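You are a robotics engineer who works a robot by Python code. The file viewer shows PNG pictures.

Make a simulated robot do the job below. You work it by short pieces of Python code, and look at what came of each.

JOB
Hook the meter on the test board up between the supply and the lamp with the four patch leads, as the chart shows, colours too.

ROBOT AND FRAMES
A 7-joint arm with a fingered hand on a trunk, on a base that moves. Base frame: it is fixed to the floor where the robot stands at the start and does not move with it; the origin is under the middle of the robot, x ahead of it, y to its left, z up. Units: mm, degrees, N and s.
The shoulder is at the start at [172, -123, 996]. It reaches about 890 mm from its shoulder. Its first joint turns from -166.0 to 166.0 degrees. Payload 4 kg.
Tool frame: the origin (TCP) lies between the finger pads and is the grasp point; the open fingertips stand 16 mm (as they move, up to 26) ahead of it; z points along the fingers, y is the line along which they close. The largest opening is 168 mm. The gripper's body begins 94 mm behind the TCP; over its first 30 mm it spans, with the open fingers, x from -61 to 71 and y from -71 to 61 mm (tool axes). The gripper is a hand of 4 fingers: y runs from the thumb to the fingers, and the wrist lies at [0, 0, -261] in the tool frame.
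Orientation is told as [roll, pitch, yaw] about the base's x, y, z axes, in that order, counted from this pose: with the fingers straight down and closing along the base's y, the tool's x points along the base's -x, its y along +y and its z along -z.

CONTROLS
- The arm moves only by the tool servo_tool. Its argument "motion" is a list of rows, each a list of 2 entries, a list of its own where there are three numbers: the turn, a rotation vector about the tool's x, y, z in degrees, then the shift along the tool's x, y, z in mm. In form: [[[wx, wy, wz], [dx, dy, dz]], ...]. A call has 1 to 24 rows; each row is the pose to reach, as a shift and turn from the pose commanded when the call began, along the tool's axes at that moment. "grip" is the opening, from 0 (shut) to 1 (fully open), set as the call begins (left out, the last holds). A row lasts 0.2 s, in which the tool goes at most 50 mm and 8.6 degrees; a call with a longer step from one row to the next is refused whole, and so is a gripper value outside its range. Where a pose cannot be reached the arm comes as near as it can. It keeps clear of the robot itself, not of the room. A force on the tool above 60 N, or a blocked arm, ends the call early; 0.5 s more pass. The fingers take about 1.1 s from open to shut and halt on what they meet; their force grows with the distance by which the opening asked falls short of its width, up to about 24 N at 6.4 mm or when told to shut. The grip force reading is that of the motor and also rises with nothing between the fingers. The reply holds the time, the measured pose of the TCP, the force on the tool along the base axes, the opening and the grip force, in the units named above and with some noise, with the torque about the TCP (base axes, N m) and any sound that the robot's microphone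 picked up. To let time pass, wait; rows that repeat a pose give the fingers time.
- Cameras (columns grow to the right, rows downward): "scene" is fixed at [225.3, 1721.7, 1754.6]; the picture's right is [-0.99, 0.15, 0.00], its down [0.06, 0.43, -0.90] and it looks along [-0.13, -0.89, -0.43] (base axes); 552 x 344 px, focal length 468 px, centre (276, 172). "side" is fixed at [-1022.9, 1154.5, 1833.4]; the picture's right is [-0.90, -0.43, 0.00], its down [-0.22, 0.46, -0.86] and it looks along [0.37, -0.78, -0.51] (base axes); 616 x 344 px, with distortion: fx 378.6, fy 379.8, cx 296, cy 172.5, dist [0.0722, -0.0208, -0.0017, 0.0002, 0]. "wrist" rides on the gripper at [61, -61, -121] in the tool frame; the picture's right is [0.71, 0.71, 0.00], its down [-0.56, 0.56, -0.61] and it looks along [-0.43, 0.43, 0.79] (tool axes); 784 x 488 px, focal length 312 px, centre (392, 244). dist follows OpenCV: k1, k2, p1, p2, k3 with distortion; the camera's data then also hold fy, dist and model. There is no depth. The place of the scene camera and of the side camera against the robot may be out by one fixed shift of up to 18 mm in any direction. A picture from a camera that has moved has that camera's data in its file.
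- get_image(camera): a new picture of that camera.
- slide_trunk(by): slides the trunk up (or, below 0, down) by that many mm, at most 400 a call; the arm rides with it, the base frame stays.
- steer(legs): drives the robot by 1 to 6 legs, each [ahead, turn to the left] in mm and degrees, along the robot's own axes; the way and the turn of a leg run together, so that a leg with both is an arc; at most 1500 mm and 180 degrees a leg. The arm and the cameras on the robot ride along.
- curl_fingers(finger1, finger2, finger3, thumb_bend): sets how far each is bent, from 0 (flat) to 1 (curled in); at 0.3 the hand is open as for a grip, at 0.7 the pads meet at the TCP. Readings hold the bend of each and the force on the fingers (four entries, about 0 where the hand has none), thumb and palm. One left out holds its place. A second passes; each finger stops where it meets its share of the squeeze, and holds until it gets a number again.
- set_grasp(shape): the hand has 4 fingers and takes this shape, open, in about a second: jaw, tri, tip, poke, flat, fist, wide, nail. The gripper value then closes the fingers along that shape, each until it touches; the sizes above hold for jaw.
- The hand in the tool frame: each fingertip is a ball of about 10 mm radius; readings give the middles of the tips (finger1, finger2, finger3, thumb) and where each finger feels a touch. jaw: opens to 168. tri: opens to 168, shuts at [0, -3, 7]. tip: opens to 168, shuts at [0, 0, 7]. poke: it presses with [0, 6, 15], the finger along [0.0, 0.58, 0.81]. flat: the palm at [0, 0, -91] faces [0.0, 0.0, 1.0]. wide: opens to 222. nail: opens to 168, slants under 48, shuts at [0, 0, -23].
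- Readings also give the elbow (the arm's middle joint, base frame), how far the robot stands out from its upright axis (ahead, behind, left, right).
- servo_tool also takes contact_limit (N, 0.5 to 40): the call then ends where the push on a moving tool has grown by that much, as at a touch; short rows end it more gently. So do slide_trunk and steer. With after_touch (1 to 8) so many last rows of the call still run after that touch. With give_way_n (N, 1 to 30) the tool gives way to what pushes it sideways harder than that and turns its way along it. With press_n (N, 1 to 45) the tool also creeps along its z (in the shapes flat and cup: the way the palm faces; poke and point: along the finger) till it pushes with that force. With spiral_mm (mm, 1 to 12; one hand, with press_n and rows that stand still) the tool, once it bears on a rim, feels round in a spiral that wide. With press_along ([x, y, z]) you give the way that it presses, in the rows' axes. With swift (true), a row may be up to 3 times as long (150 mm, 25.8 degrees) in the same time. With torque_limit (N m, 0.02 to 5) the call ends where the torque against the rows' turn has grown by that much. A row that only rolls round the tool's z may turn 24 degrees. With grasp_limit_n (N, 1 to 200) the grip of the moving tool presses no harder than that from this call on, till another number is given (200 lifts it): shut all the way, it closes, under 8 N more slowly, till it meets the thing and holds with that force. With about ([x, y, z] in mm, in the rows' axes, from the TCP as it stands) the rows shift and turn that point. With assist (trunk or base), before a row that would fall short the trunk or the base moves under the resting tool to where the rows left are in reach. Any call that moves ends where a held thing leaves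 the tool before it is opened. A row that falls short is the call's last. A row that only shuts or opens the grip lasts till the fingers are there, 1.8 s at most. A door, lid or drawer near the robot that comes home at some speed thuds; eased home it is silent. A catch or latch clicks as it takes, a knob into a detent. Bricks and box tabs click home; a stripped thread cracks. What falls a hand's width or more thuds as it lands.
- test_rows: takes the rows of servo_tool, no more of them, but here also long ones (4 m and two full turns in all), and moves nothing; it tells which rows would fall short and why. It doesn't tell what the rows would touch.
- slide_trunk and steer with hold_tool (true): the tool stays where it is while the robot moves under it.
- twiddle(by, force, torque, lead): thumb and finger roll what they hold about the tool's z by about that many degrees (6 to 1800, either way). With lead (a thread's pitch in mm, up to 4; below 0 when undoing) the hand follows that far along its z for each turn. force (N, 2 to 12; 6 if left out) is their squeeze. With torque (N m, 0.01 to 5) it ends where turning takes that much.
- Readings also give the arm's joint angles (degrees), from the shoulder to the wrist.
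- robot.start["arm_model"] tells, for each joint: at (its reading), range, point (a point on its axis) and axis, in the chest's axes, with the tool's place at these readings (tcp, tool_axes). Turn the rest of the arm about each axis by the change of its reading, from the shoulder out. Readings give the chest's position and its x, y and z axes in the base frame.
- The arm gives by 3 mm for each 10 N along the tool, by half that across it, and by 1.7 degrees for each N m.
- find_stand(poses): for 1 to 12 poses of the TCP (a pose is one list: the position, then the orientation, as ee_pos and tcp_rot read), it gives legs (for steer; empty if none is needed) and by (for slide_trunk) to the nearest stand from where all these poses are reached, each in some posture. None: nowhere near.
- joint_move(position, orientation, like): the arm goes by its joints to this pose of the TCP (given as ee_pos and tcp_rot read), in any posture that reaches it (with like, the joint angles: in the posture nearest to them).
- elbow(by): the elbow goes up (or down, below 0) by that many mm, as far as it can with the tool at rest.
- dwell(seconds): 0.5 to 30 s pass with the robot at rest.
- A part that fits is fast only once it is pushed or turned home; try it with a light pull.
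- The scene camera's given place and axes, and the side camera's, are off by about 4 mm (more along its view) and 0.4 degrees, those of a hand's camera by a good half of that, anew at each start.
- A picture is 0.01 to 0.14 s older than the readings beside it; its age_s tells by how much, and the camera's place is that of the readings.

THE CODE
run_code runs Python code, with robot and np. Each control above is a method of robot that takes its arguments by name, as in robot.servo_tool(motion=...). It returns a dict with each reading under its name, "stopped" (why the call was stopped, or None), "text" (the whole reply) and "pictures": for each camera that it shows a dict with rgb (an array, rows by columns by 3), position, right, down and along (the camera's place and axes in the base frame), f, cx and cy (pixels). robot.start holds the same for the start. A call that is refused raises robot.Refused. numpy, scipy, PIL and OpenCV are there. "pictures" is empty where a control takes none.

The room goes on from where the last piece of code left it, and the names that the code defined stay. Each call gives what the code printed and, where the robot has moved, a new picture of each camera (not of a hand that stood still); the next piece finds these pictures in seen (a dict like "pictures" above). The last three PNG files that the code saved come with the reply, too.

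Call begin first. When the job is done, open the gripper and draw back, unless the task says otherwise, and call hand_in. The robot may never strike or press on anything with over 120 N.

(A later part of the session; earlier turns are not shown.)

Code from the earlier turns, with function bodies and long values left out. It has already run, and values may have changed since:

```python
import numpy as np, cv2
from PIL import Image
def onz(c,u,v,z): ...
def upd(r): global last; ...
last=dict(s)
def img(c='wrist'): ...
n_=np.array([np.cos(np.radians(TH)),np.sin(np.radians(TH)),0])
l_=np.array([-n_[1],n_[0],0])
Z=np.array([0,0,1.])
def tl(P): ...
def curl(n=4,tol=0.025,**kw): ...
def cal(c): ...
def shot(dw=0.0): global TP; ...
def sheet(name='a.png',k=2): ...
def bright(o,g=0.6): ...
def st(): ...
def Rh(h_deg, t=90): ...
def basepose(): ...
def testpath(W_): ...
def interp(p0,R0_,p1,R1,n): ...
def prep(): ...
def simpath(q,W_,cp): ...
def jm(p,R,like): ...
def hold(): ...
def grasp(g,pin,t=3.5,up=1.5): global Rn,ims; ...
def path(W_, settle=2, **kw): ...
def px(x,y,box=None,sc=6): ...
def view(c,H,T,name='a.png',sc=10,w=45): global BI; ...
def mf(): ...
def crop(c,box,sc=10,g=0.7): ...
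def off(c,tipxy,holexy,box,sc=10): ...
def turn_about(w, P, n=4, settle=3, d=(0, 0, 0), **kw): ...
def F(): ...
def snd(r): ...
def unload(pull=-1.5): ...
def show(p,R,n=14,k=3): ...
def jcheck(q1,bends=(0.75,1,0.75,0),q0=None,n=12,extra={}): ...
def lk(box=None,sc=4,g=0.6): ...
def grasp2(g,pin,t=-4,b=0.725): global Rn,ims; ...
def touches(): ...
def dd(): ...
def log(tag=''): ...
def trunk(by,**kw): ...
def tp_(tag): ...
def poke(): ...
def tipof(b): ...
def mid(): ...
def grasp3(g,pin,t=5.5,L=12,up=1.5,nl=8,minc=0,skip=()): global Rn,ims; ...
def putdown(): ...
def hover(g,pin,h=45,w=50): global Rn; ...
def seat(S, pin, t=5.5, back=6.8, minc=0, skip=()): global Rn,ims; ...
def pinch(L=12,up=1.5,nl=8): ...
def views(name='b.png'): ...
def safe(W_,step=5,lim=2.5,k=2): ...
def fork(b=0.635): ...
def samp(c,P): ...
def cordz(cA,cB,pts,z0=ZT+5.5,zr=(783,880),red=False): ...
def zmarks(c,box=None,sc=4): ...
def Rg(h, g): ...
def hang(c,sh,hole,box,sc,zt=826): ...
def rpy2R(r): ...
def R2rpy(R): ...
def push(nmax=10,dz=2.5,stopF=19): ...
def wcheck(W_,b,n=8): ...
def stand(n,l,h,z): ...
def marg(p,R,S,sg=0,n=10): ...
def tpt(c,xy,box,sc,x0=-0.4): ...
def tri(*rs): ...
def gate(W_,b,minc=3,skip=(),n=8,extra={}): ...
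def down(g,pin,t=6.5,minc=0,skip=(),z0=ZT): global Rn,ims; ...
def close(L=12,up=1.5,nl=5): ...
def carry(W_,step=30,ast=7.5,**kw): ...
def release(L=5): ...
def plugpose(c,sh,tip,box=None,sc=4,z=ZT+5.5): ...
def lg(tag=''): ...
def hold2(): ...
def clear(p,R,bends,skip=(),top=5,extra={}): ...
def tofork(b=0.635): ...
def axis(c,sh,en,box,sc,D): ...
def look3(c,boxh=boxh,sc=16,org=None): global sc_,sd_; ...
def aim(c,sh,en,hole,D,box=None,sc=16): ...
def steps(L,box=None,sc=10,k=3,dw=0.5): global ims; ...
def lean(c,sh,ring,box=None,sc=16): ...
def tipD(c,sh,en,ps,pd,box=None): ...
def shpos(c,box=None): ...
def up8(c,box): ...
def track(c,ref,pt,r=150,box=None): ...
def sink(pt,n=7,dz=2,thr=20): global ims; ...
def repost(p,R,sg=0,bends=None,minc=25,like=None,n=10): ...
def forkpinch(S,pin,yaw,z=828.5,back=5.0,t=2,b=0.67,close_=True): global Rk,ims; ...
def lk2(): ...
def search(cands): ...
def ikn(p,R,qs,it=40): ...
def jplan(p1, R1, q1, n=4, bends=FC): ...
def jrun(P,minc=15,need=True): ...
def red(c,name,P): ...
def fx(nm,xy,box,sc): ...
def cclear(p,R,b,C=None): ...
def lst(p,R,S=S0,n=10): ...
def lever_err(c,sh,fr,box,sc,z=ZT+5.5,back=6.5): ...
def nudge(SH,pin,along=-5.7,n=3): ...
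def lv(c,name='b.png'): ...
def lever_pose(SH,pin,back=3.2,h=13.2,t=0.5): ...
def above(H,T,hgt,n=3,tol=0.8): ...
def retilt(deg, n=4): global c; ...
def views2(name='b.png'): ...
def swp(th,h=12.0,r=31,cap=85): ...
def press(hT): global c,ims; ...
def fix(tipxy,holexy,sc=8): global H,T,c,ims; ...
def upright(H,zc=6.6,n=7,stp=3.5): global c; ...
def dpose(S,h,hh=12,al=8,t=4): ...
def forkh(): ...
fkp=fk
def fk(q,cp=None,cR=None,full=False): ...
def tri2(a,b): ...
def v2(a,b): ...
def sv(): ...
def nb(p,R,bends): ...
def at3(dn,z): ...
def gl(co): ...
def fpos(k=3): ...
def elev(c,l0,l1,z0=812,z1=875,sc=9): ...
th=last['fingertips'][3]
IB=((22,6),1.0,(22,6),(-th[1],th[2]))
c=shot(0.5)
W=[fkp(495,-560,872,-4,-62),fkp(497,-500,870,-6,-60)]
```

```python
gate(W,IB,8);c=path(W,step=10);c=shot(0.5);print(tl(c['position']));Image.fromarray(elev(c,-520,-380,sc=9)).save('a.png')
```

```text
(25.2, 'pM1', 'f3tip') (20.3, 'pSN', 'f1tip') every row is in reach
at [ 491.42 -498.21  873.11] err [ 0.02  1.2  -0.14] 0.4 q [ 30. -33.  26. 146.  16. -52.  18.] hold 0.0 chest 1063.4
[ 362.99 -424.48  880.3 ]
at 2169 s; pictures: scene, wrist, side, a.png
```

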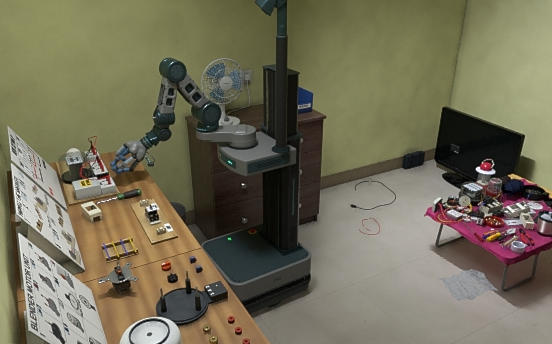

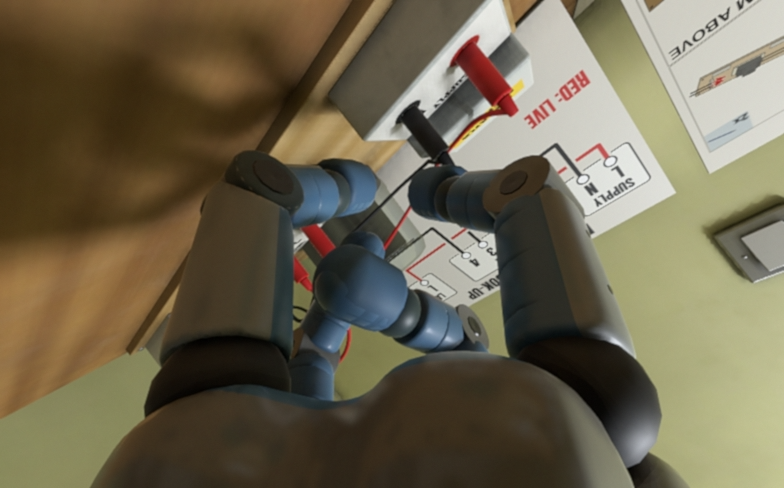

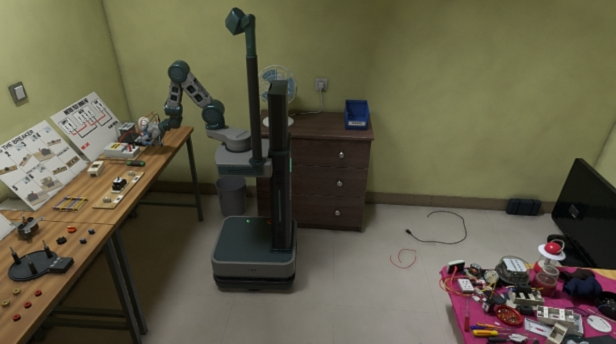

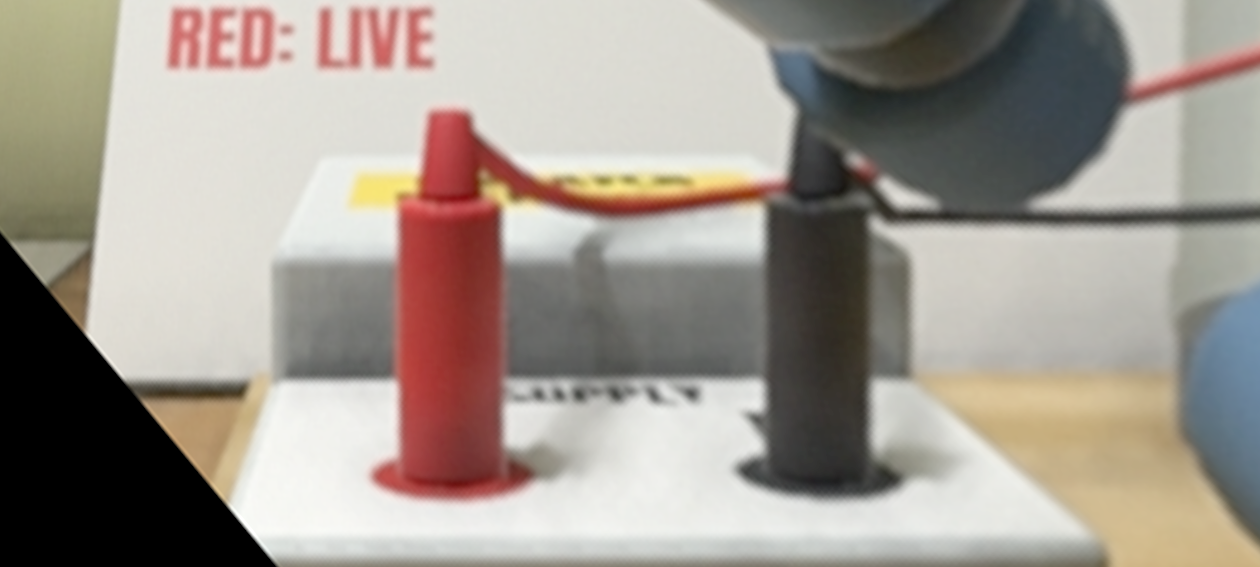

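```python
W=[fkp(490,-505,900,-6,-48),fkp(470,-560,980,-10,-32),fkp(480,-680,1080,-25,-22)];gate(W,IB,8)
c=path(W,step=14)
r=upd(robot.set_grasp(shape='jaw'));r=upd(robot.servo_tool(motion=[[[0,0,0],[0,0,0]]]*3,grip=1.0));st()
c=shot(0.5);Image.fromarray(cv2.resize(c['rgb'],None,fx=2,fy=2,interpolation=cv2.INTER_CUBIC)).save('a.png');views()
```

```text
(21.5, 'pSN', 'f1tip') (35.7, 'cSN', 'f1tip') (70.7, 'archR', 'f3tip') every row is in reach
at [ 475.15 -677.4  1087.57] err [-2.64  1.57  1.54] 0.1 q [ 39. -17.  12.  81.   4.  64.   1.] hold 0.0 chest 1063.4
  tips [[94.1, 0.4, 6.5], [0.8, 92.7, 6.9], [-92.8, 0.0, 7.3], [0.0, -92.8, 7.2]] ff [0.0, 0.0, 0.0, 0.0, 0.1] gf 0.1 F [-0.7, -1.4, -0.6] [-0.02, -0.19, 0.16] 
  touch
at 2177 s; pictures: scene, wrist, side, a.png, b.png
```

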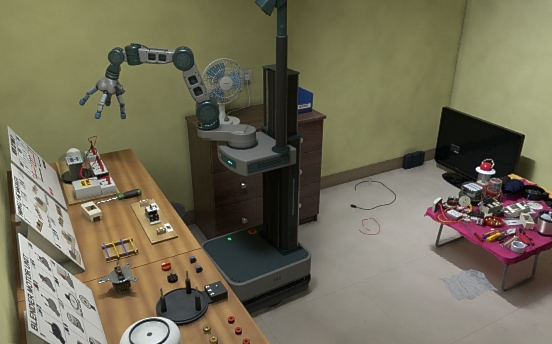

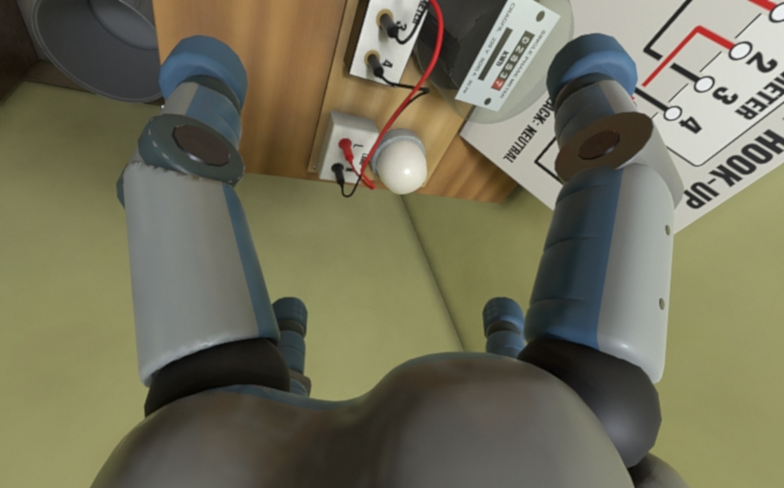

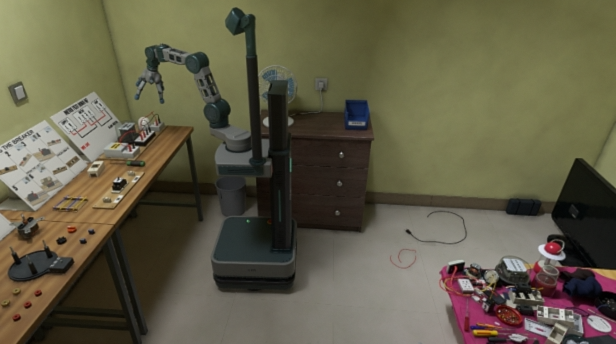

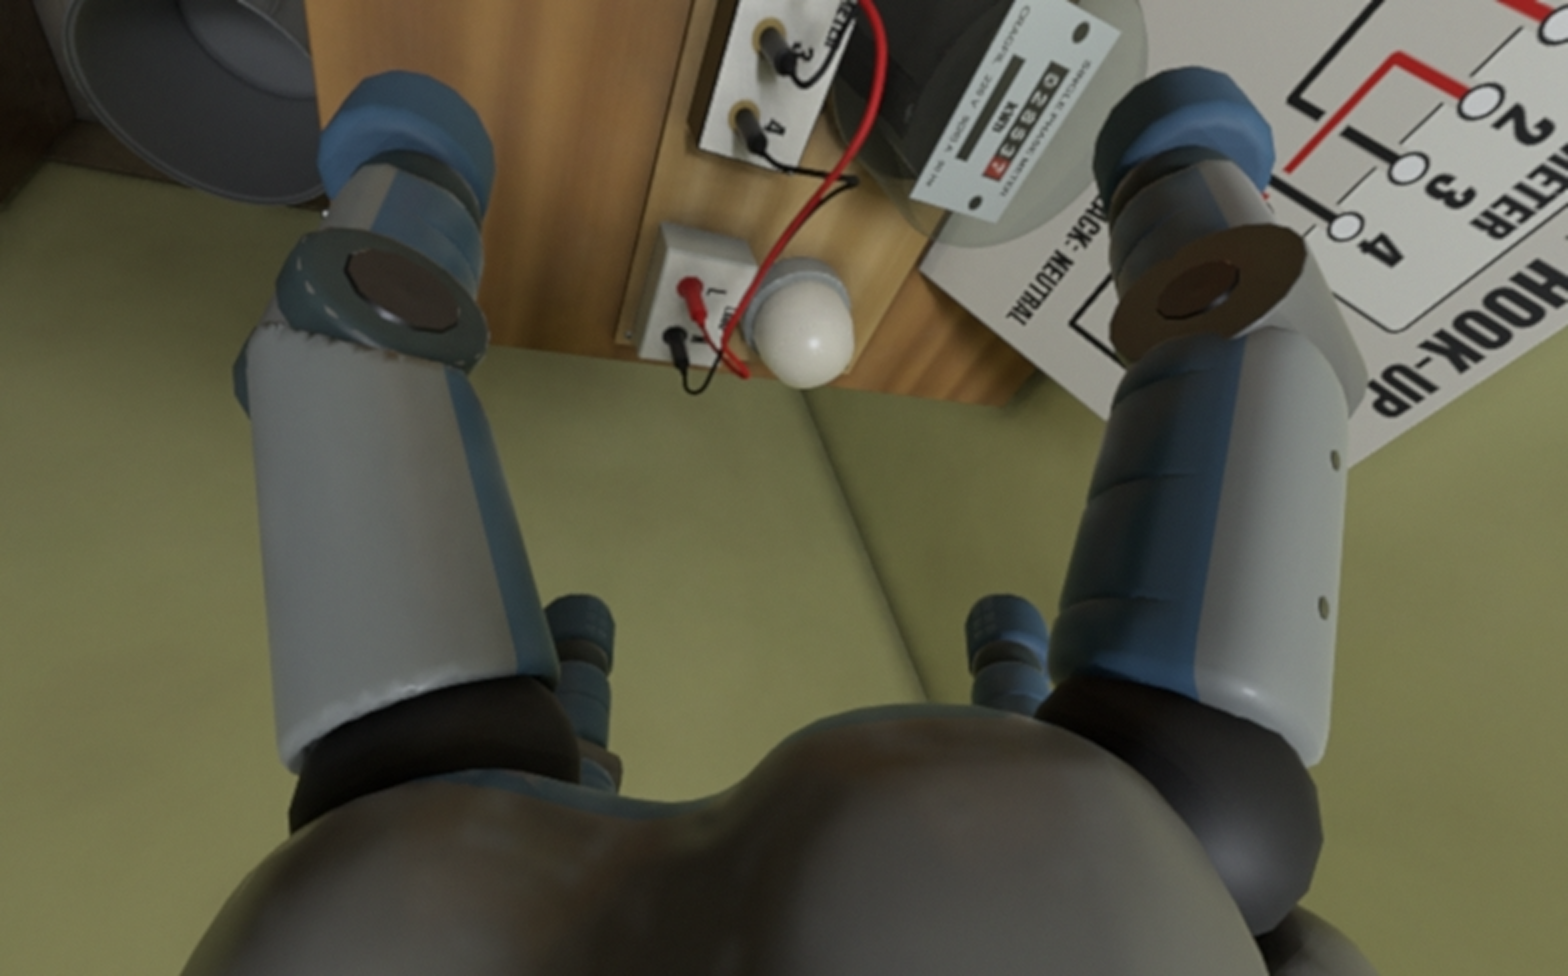

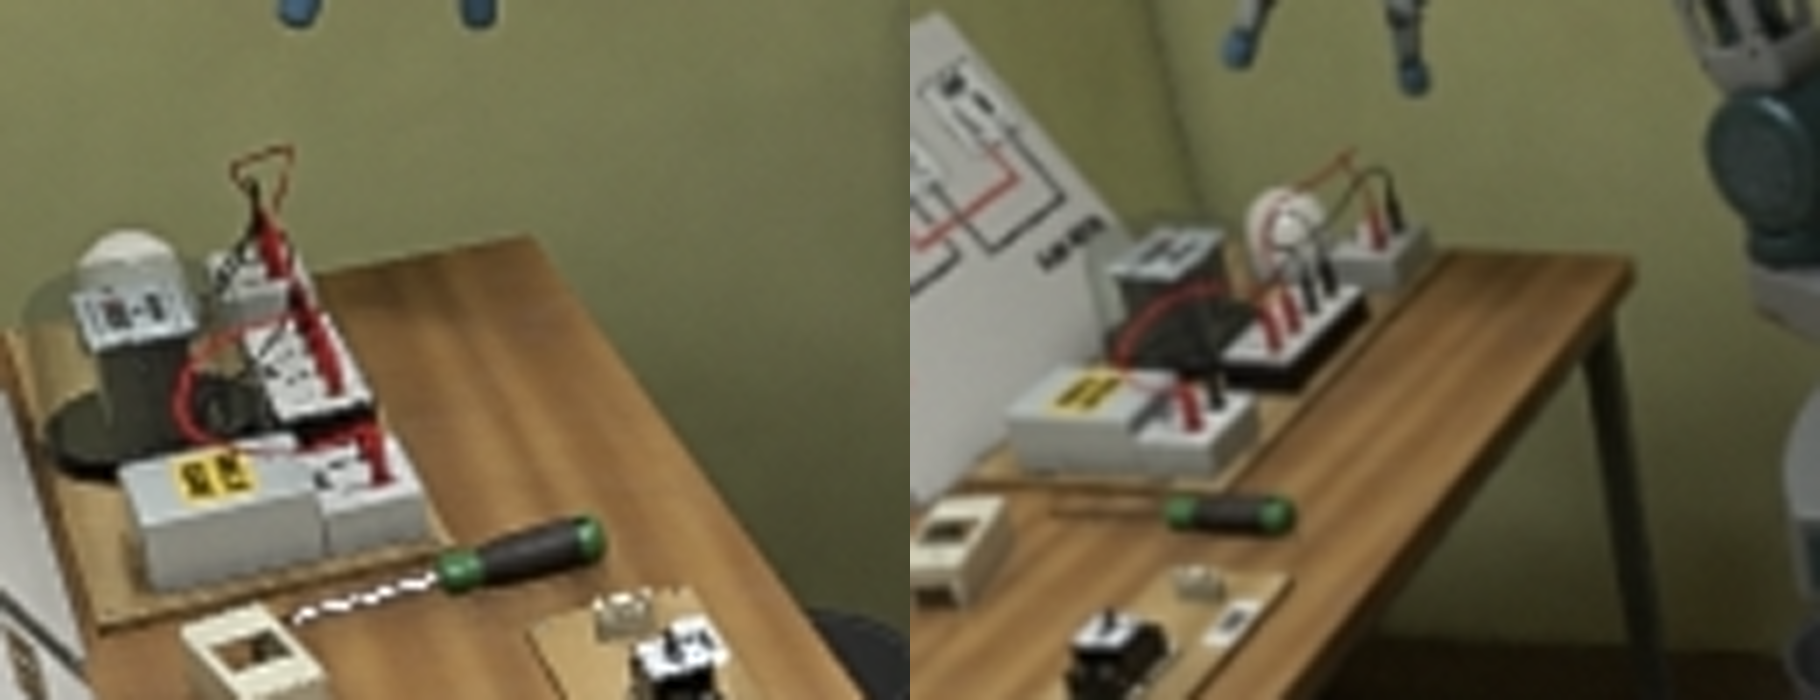

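```python
OP=(0.3,0.3,0.3,0.3)
W=[fkp(470,-560,1070,-25,-20),fkp(470,-440,1050,-25,-20)];gate(W,OP,20)
c=path(W,step=16);c=shot(0.5);Image.fromarray(bright(cv2.resize(np.ascontiguousarray(c['rgb'][0:330,230:600]),None,fx=4,fy=4,interpolation=cv2.INTER_CUBIC),0.8)).save('a.png')
s0=robot.start['pictures'];up=lambda a,b:cv2.resize(np.ascontiguousarray(a[b[1]:b[3],b[0]:b[2]]),None,fx=4,fy=4,interpolation=cv2.INTER_CUBIC)
Image.fromarray(np.hstack([up(s0['scene']['rgb'],(30,120,260,344)),up(img('scene')['rgb'],(30,120,260,344))])).save('b.png')
Image.fromarray(np.hstack([up(s0['side']['rgb'],(0,80,220,320)),up(img('side')['rgb'],(0,80,220,320))])).save('c.png')
```

```text
(128.6, 'archR', 'f1tip') (143.7, 'archR', 'f3tip') every row is in reach
at [ 471.18 -440.04 1055.38] err [ 3.2  -0.98 -0.72] 0.3 q [ 18. -29.   3.  98.  26.  60.  14.] hold 0.1 chest 1060.0
at 2181 s; pictures: scene, wrist, side, a.png, b.png, c.png
```

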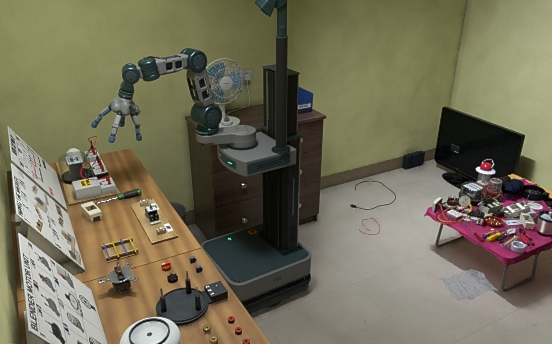

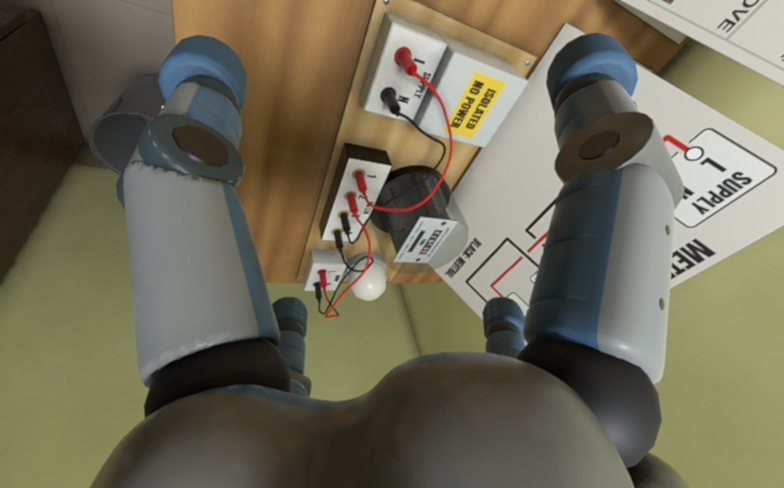

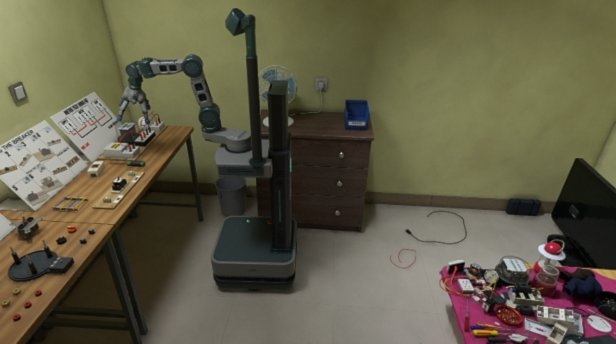

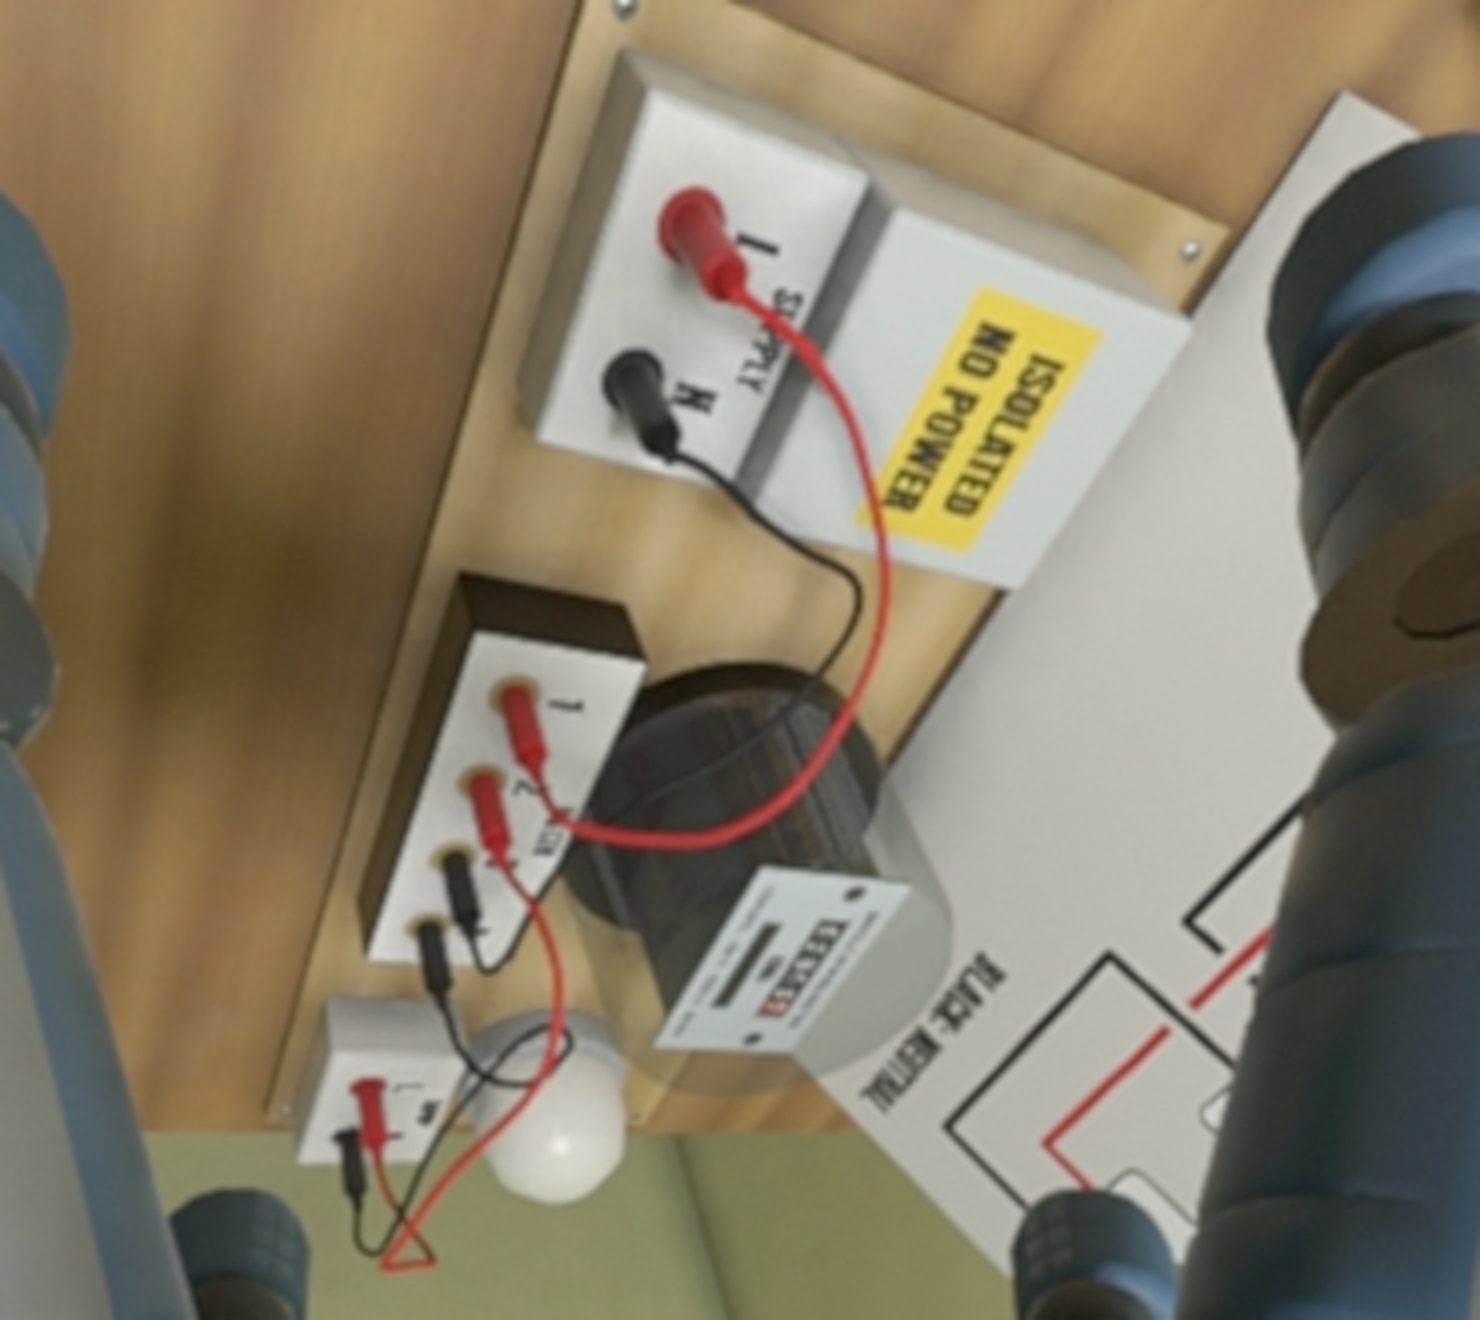

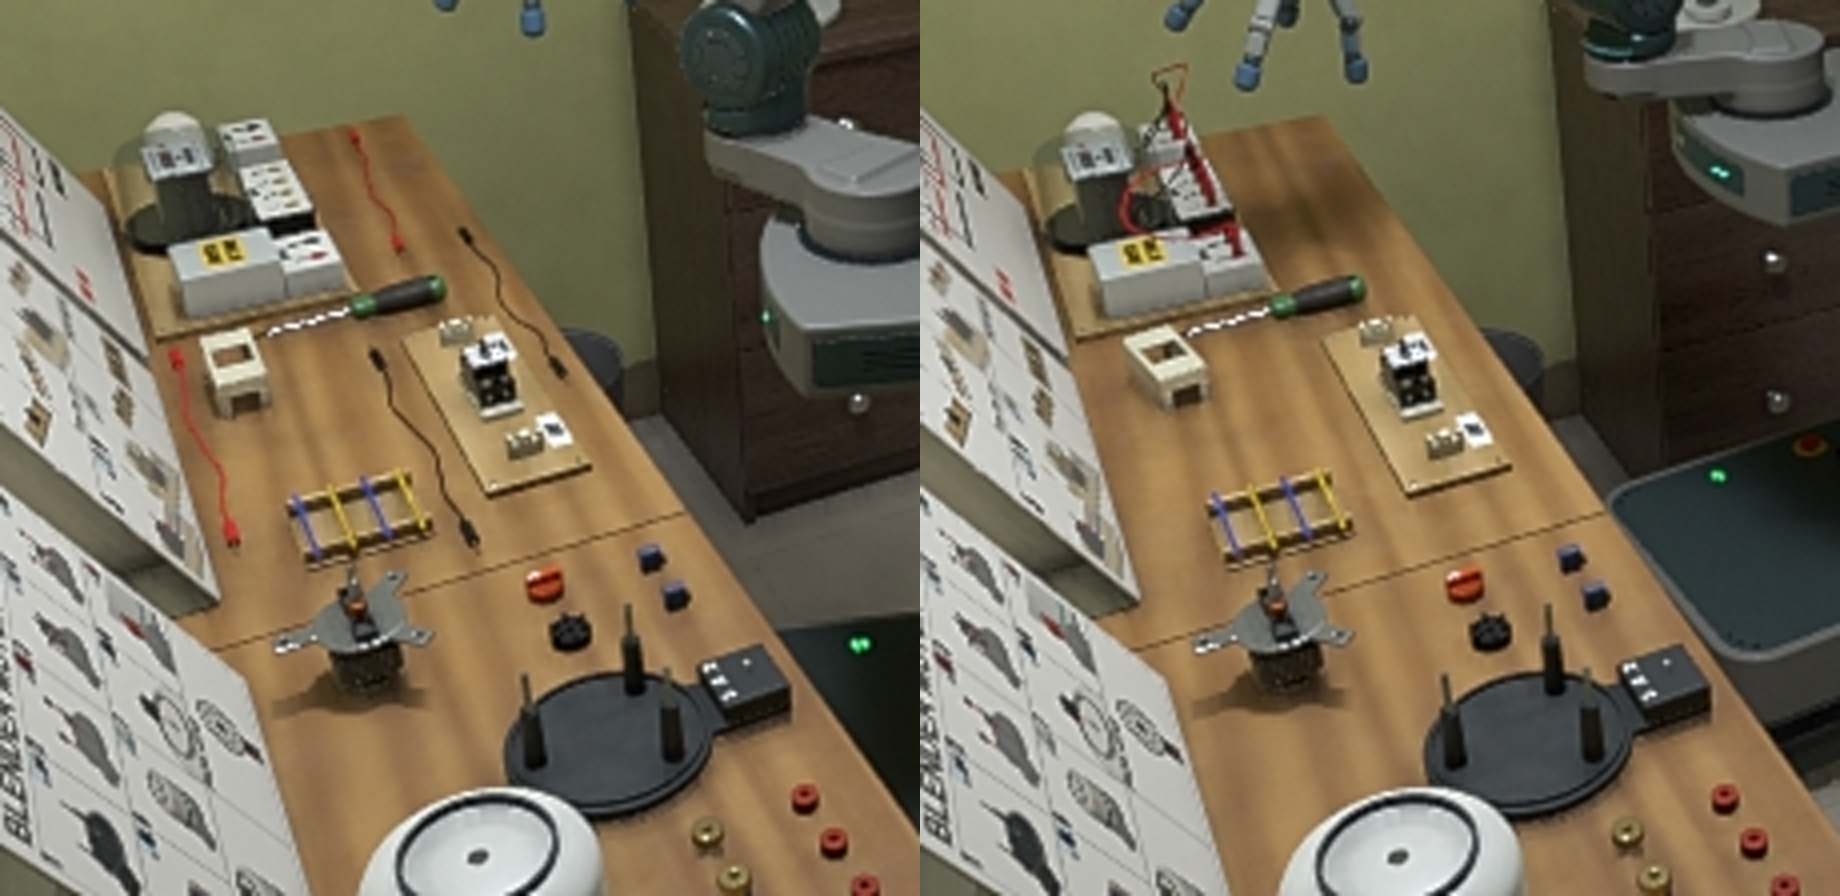

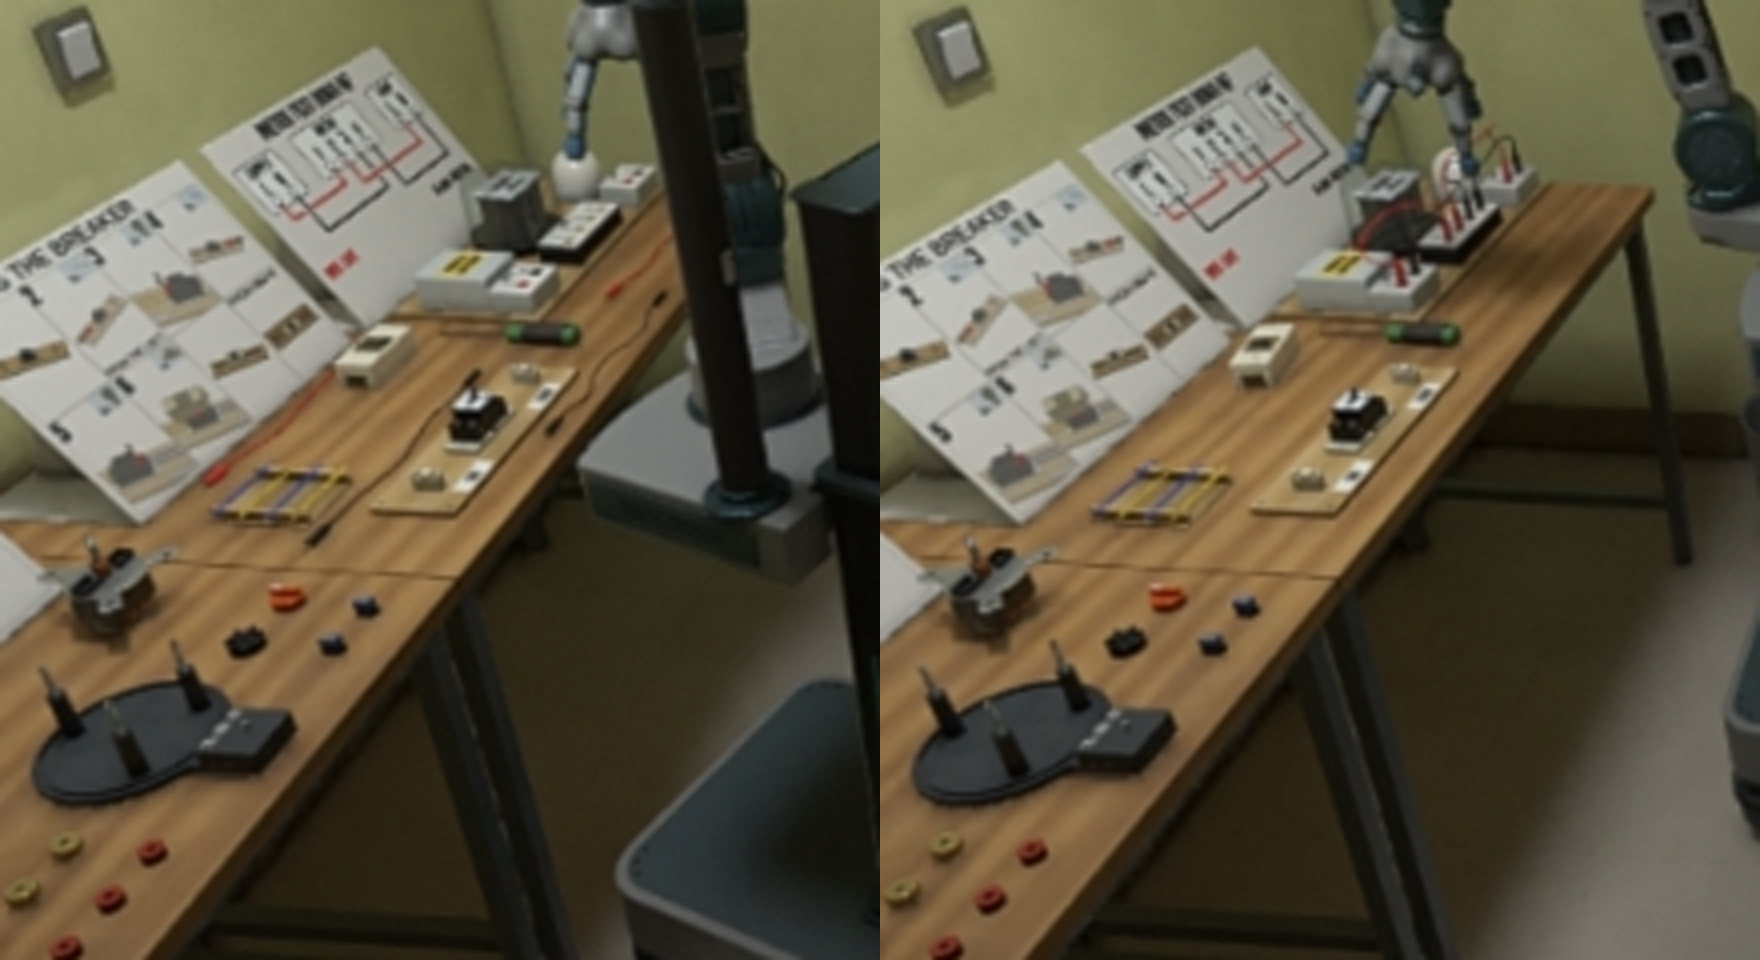

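```python
cs0=img('scene')
def top_(pts): return np.array([tl(onz(cs0,30+(x+.5)/4-.5,120+(y+.5)/4-.5,812))[:2] for x,y in pts])
A0=top_([(199,338),(247,330),(267,368),(217,380)]);A1=top_([(203,337),(250,326),(287,362),(238,374)])
ang=lambda A:np.degrees(np.arctan2(*((A[2]+A[3]-A[0]-A[1])[::-1])))
print('cover shift',(A1.mean(0)-A0.mean(0)).round(0),'turn %.0f'%(ang(A1)-ang(A0)))
W=[fkp(380,-420,1110,-20,-15)];gate(W,OP,20);c=path(W,step=16)
upd(robot.dwell(seconds=3));st();views()
```

```text
cover shift [-12.  -3.] turn 9
(167.3, 'archR', 'f3tip') every row is in reach
at [ 378.17 -421.37 1116.35] err [-0.25 -1.94  0.07] 0.3 q [ 14. -31. -11. 100.  43.  76.  -3.] hold 0.0 chest 1060.1
  tips [[93.9, -0.1, 5.0], [0.8, 92.7, 6.9], [-92.8, 0.0, 7.3], [0.0, -92.8, 7.2]] ff [0.0, 0.0, 0.1, 0.1, 0.1] gf 0.1 F [0.3, 0.5, 1.1] [-0.14, 0.01, -0.13] 
  touch
at 2186 s; pictures: scene, wrist, side, b.png
```

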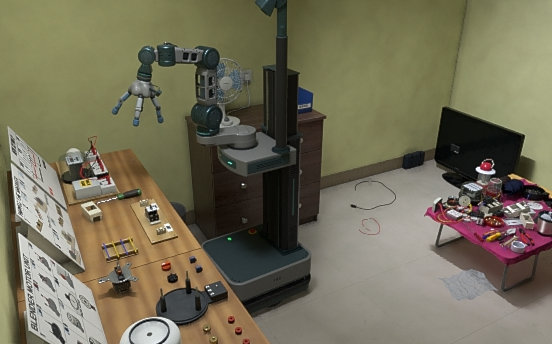

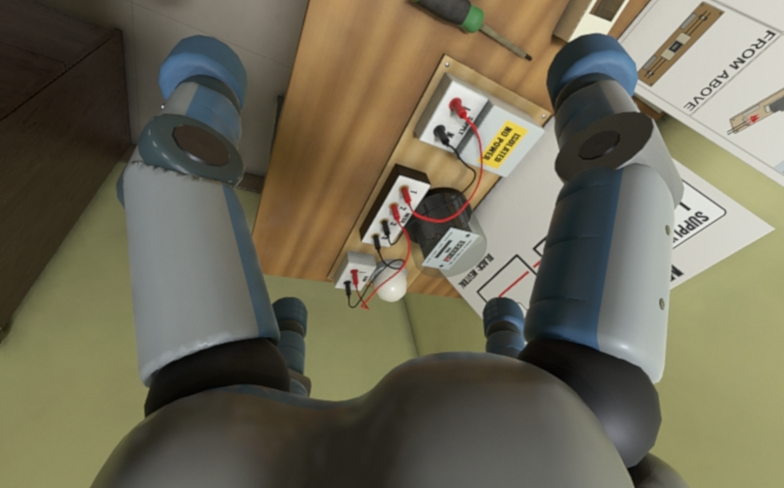

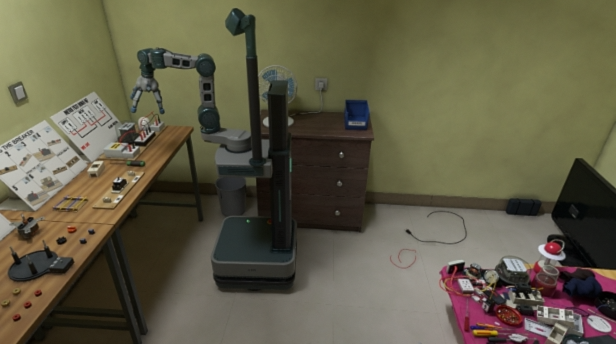

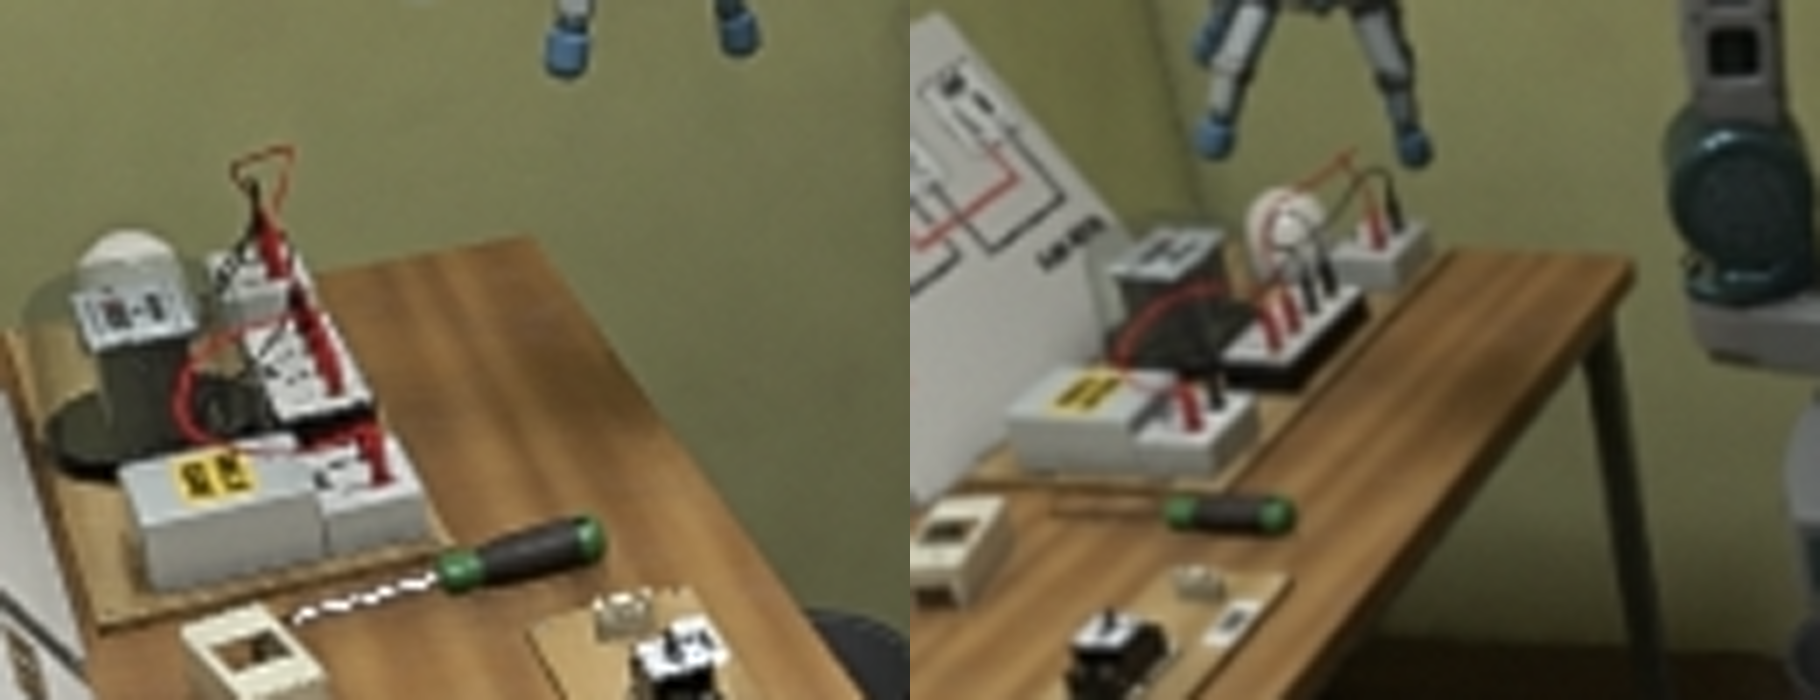

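Request:
hand_in()

```text
Handed in.
```

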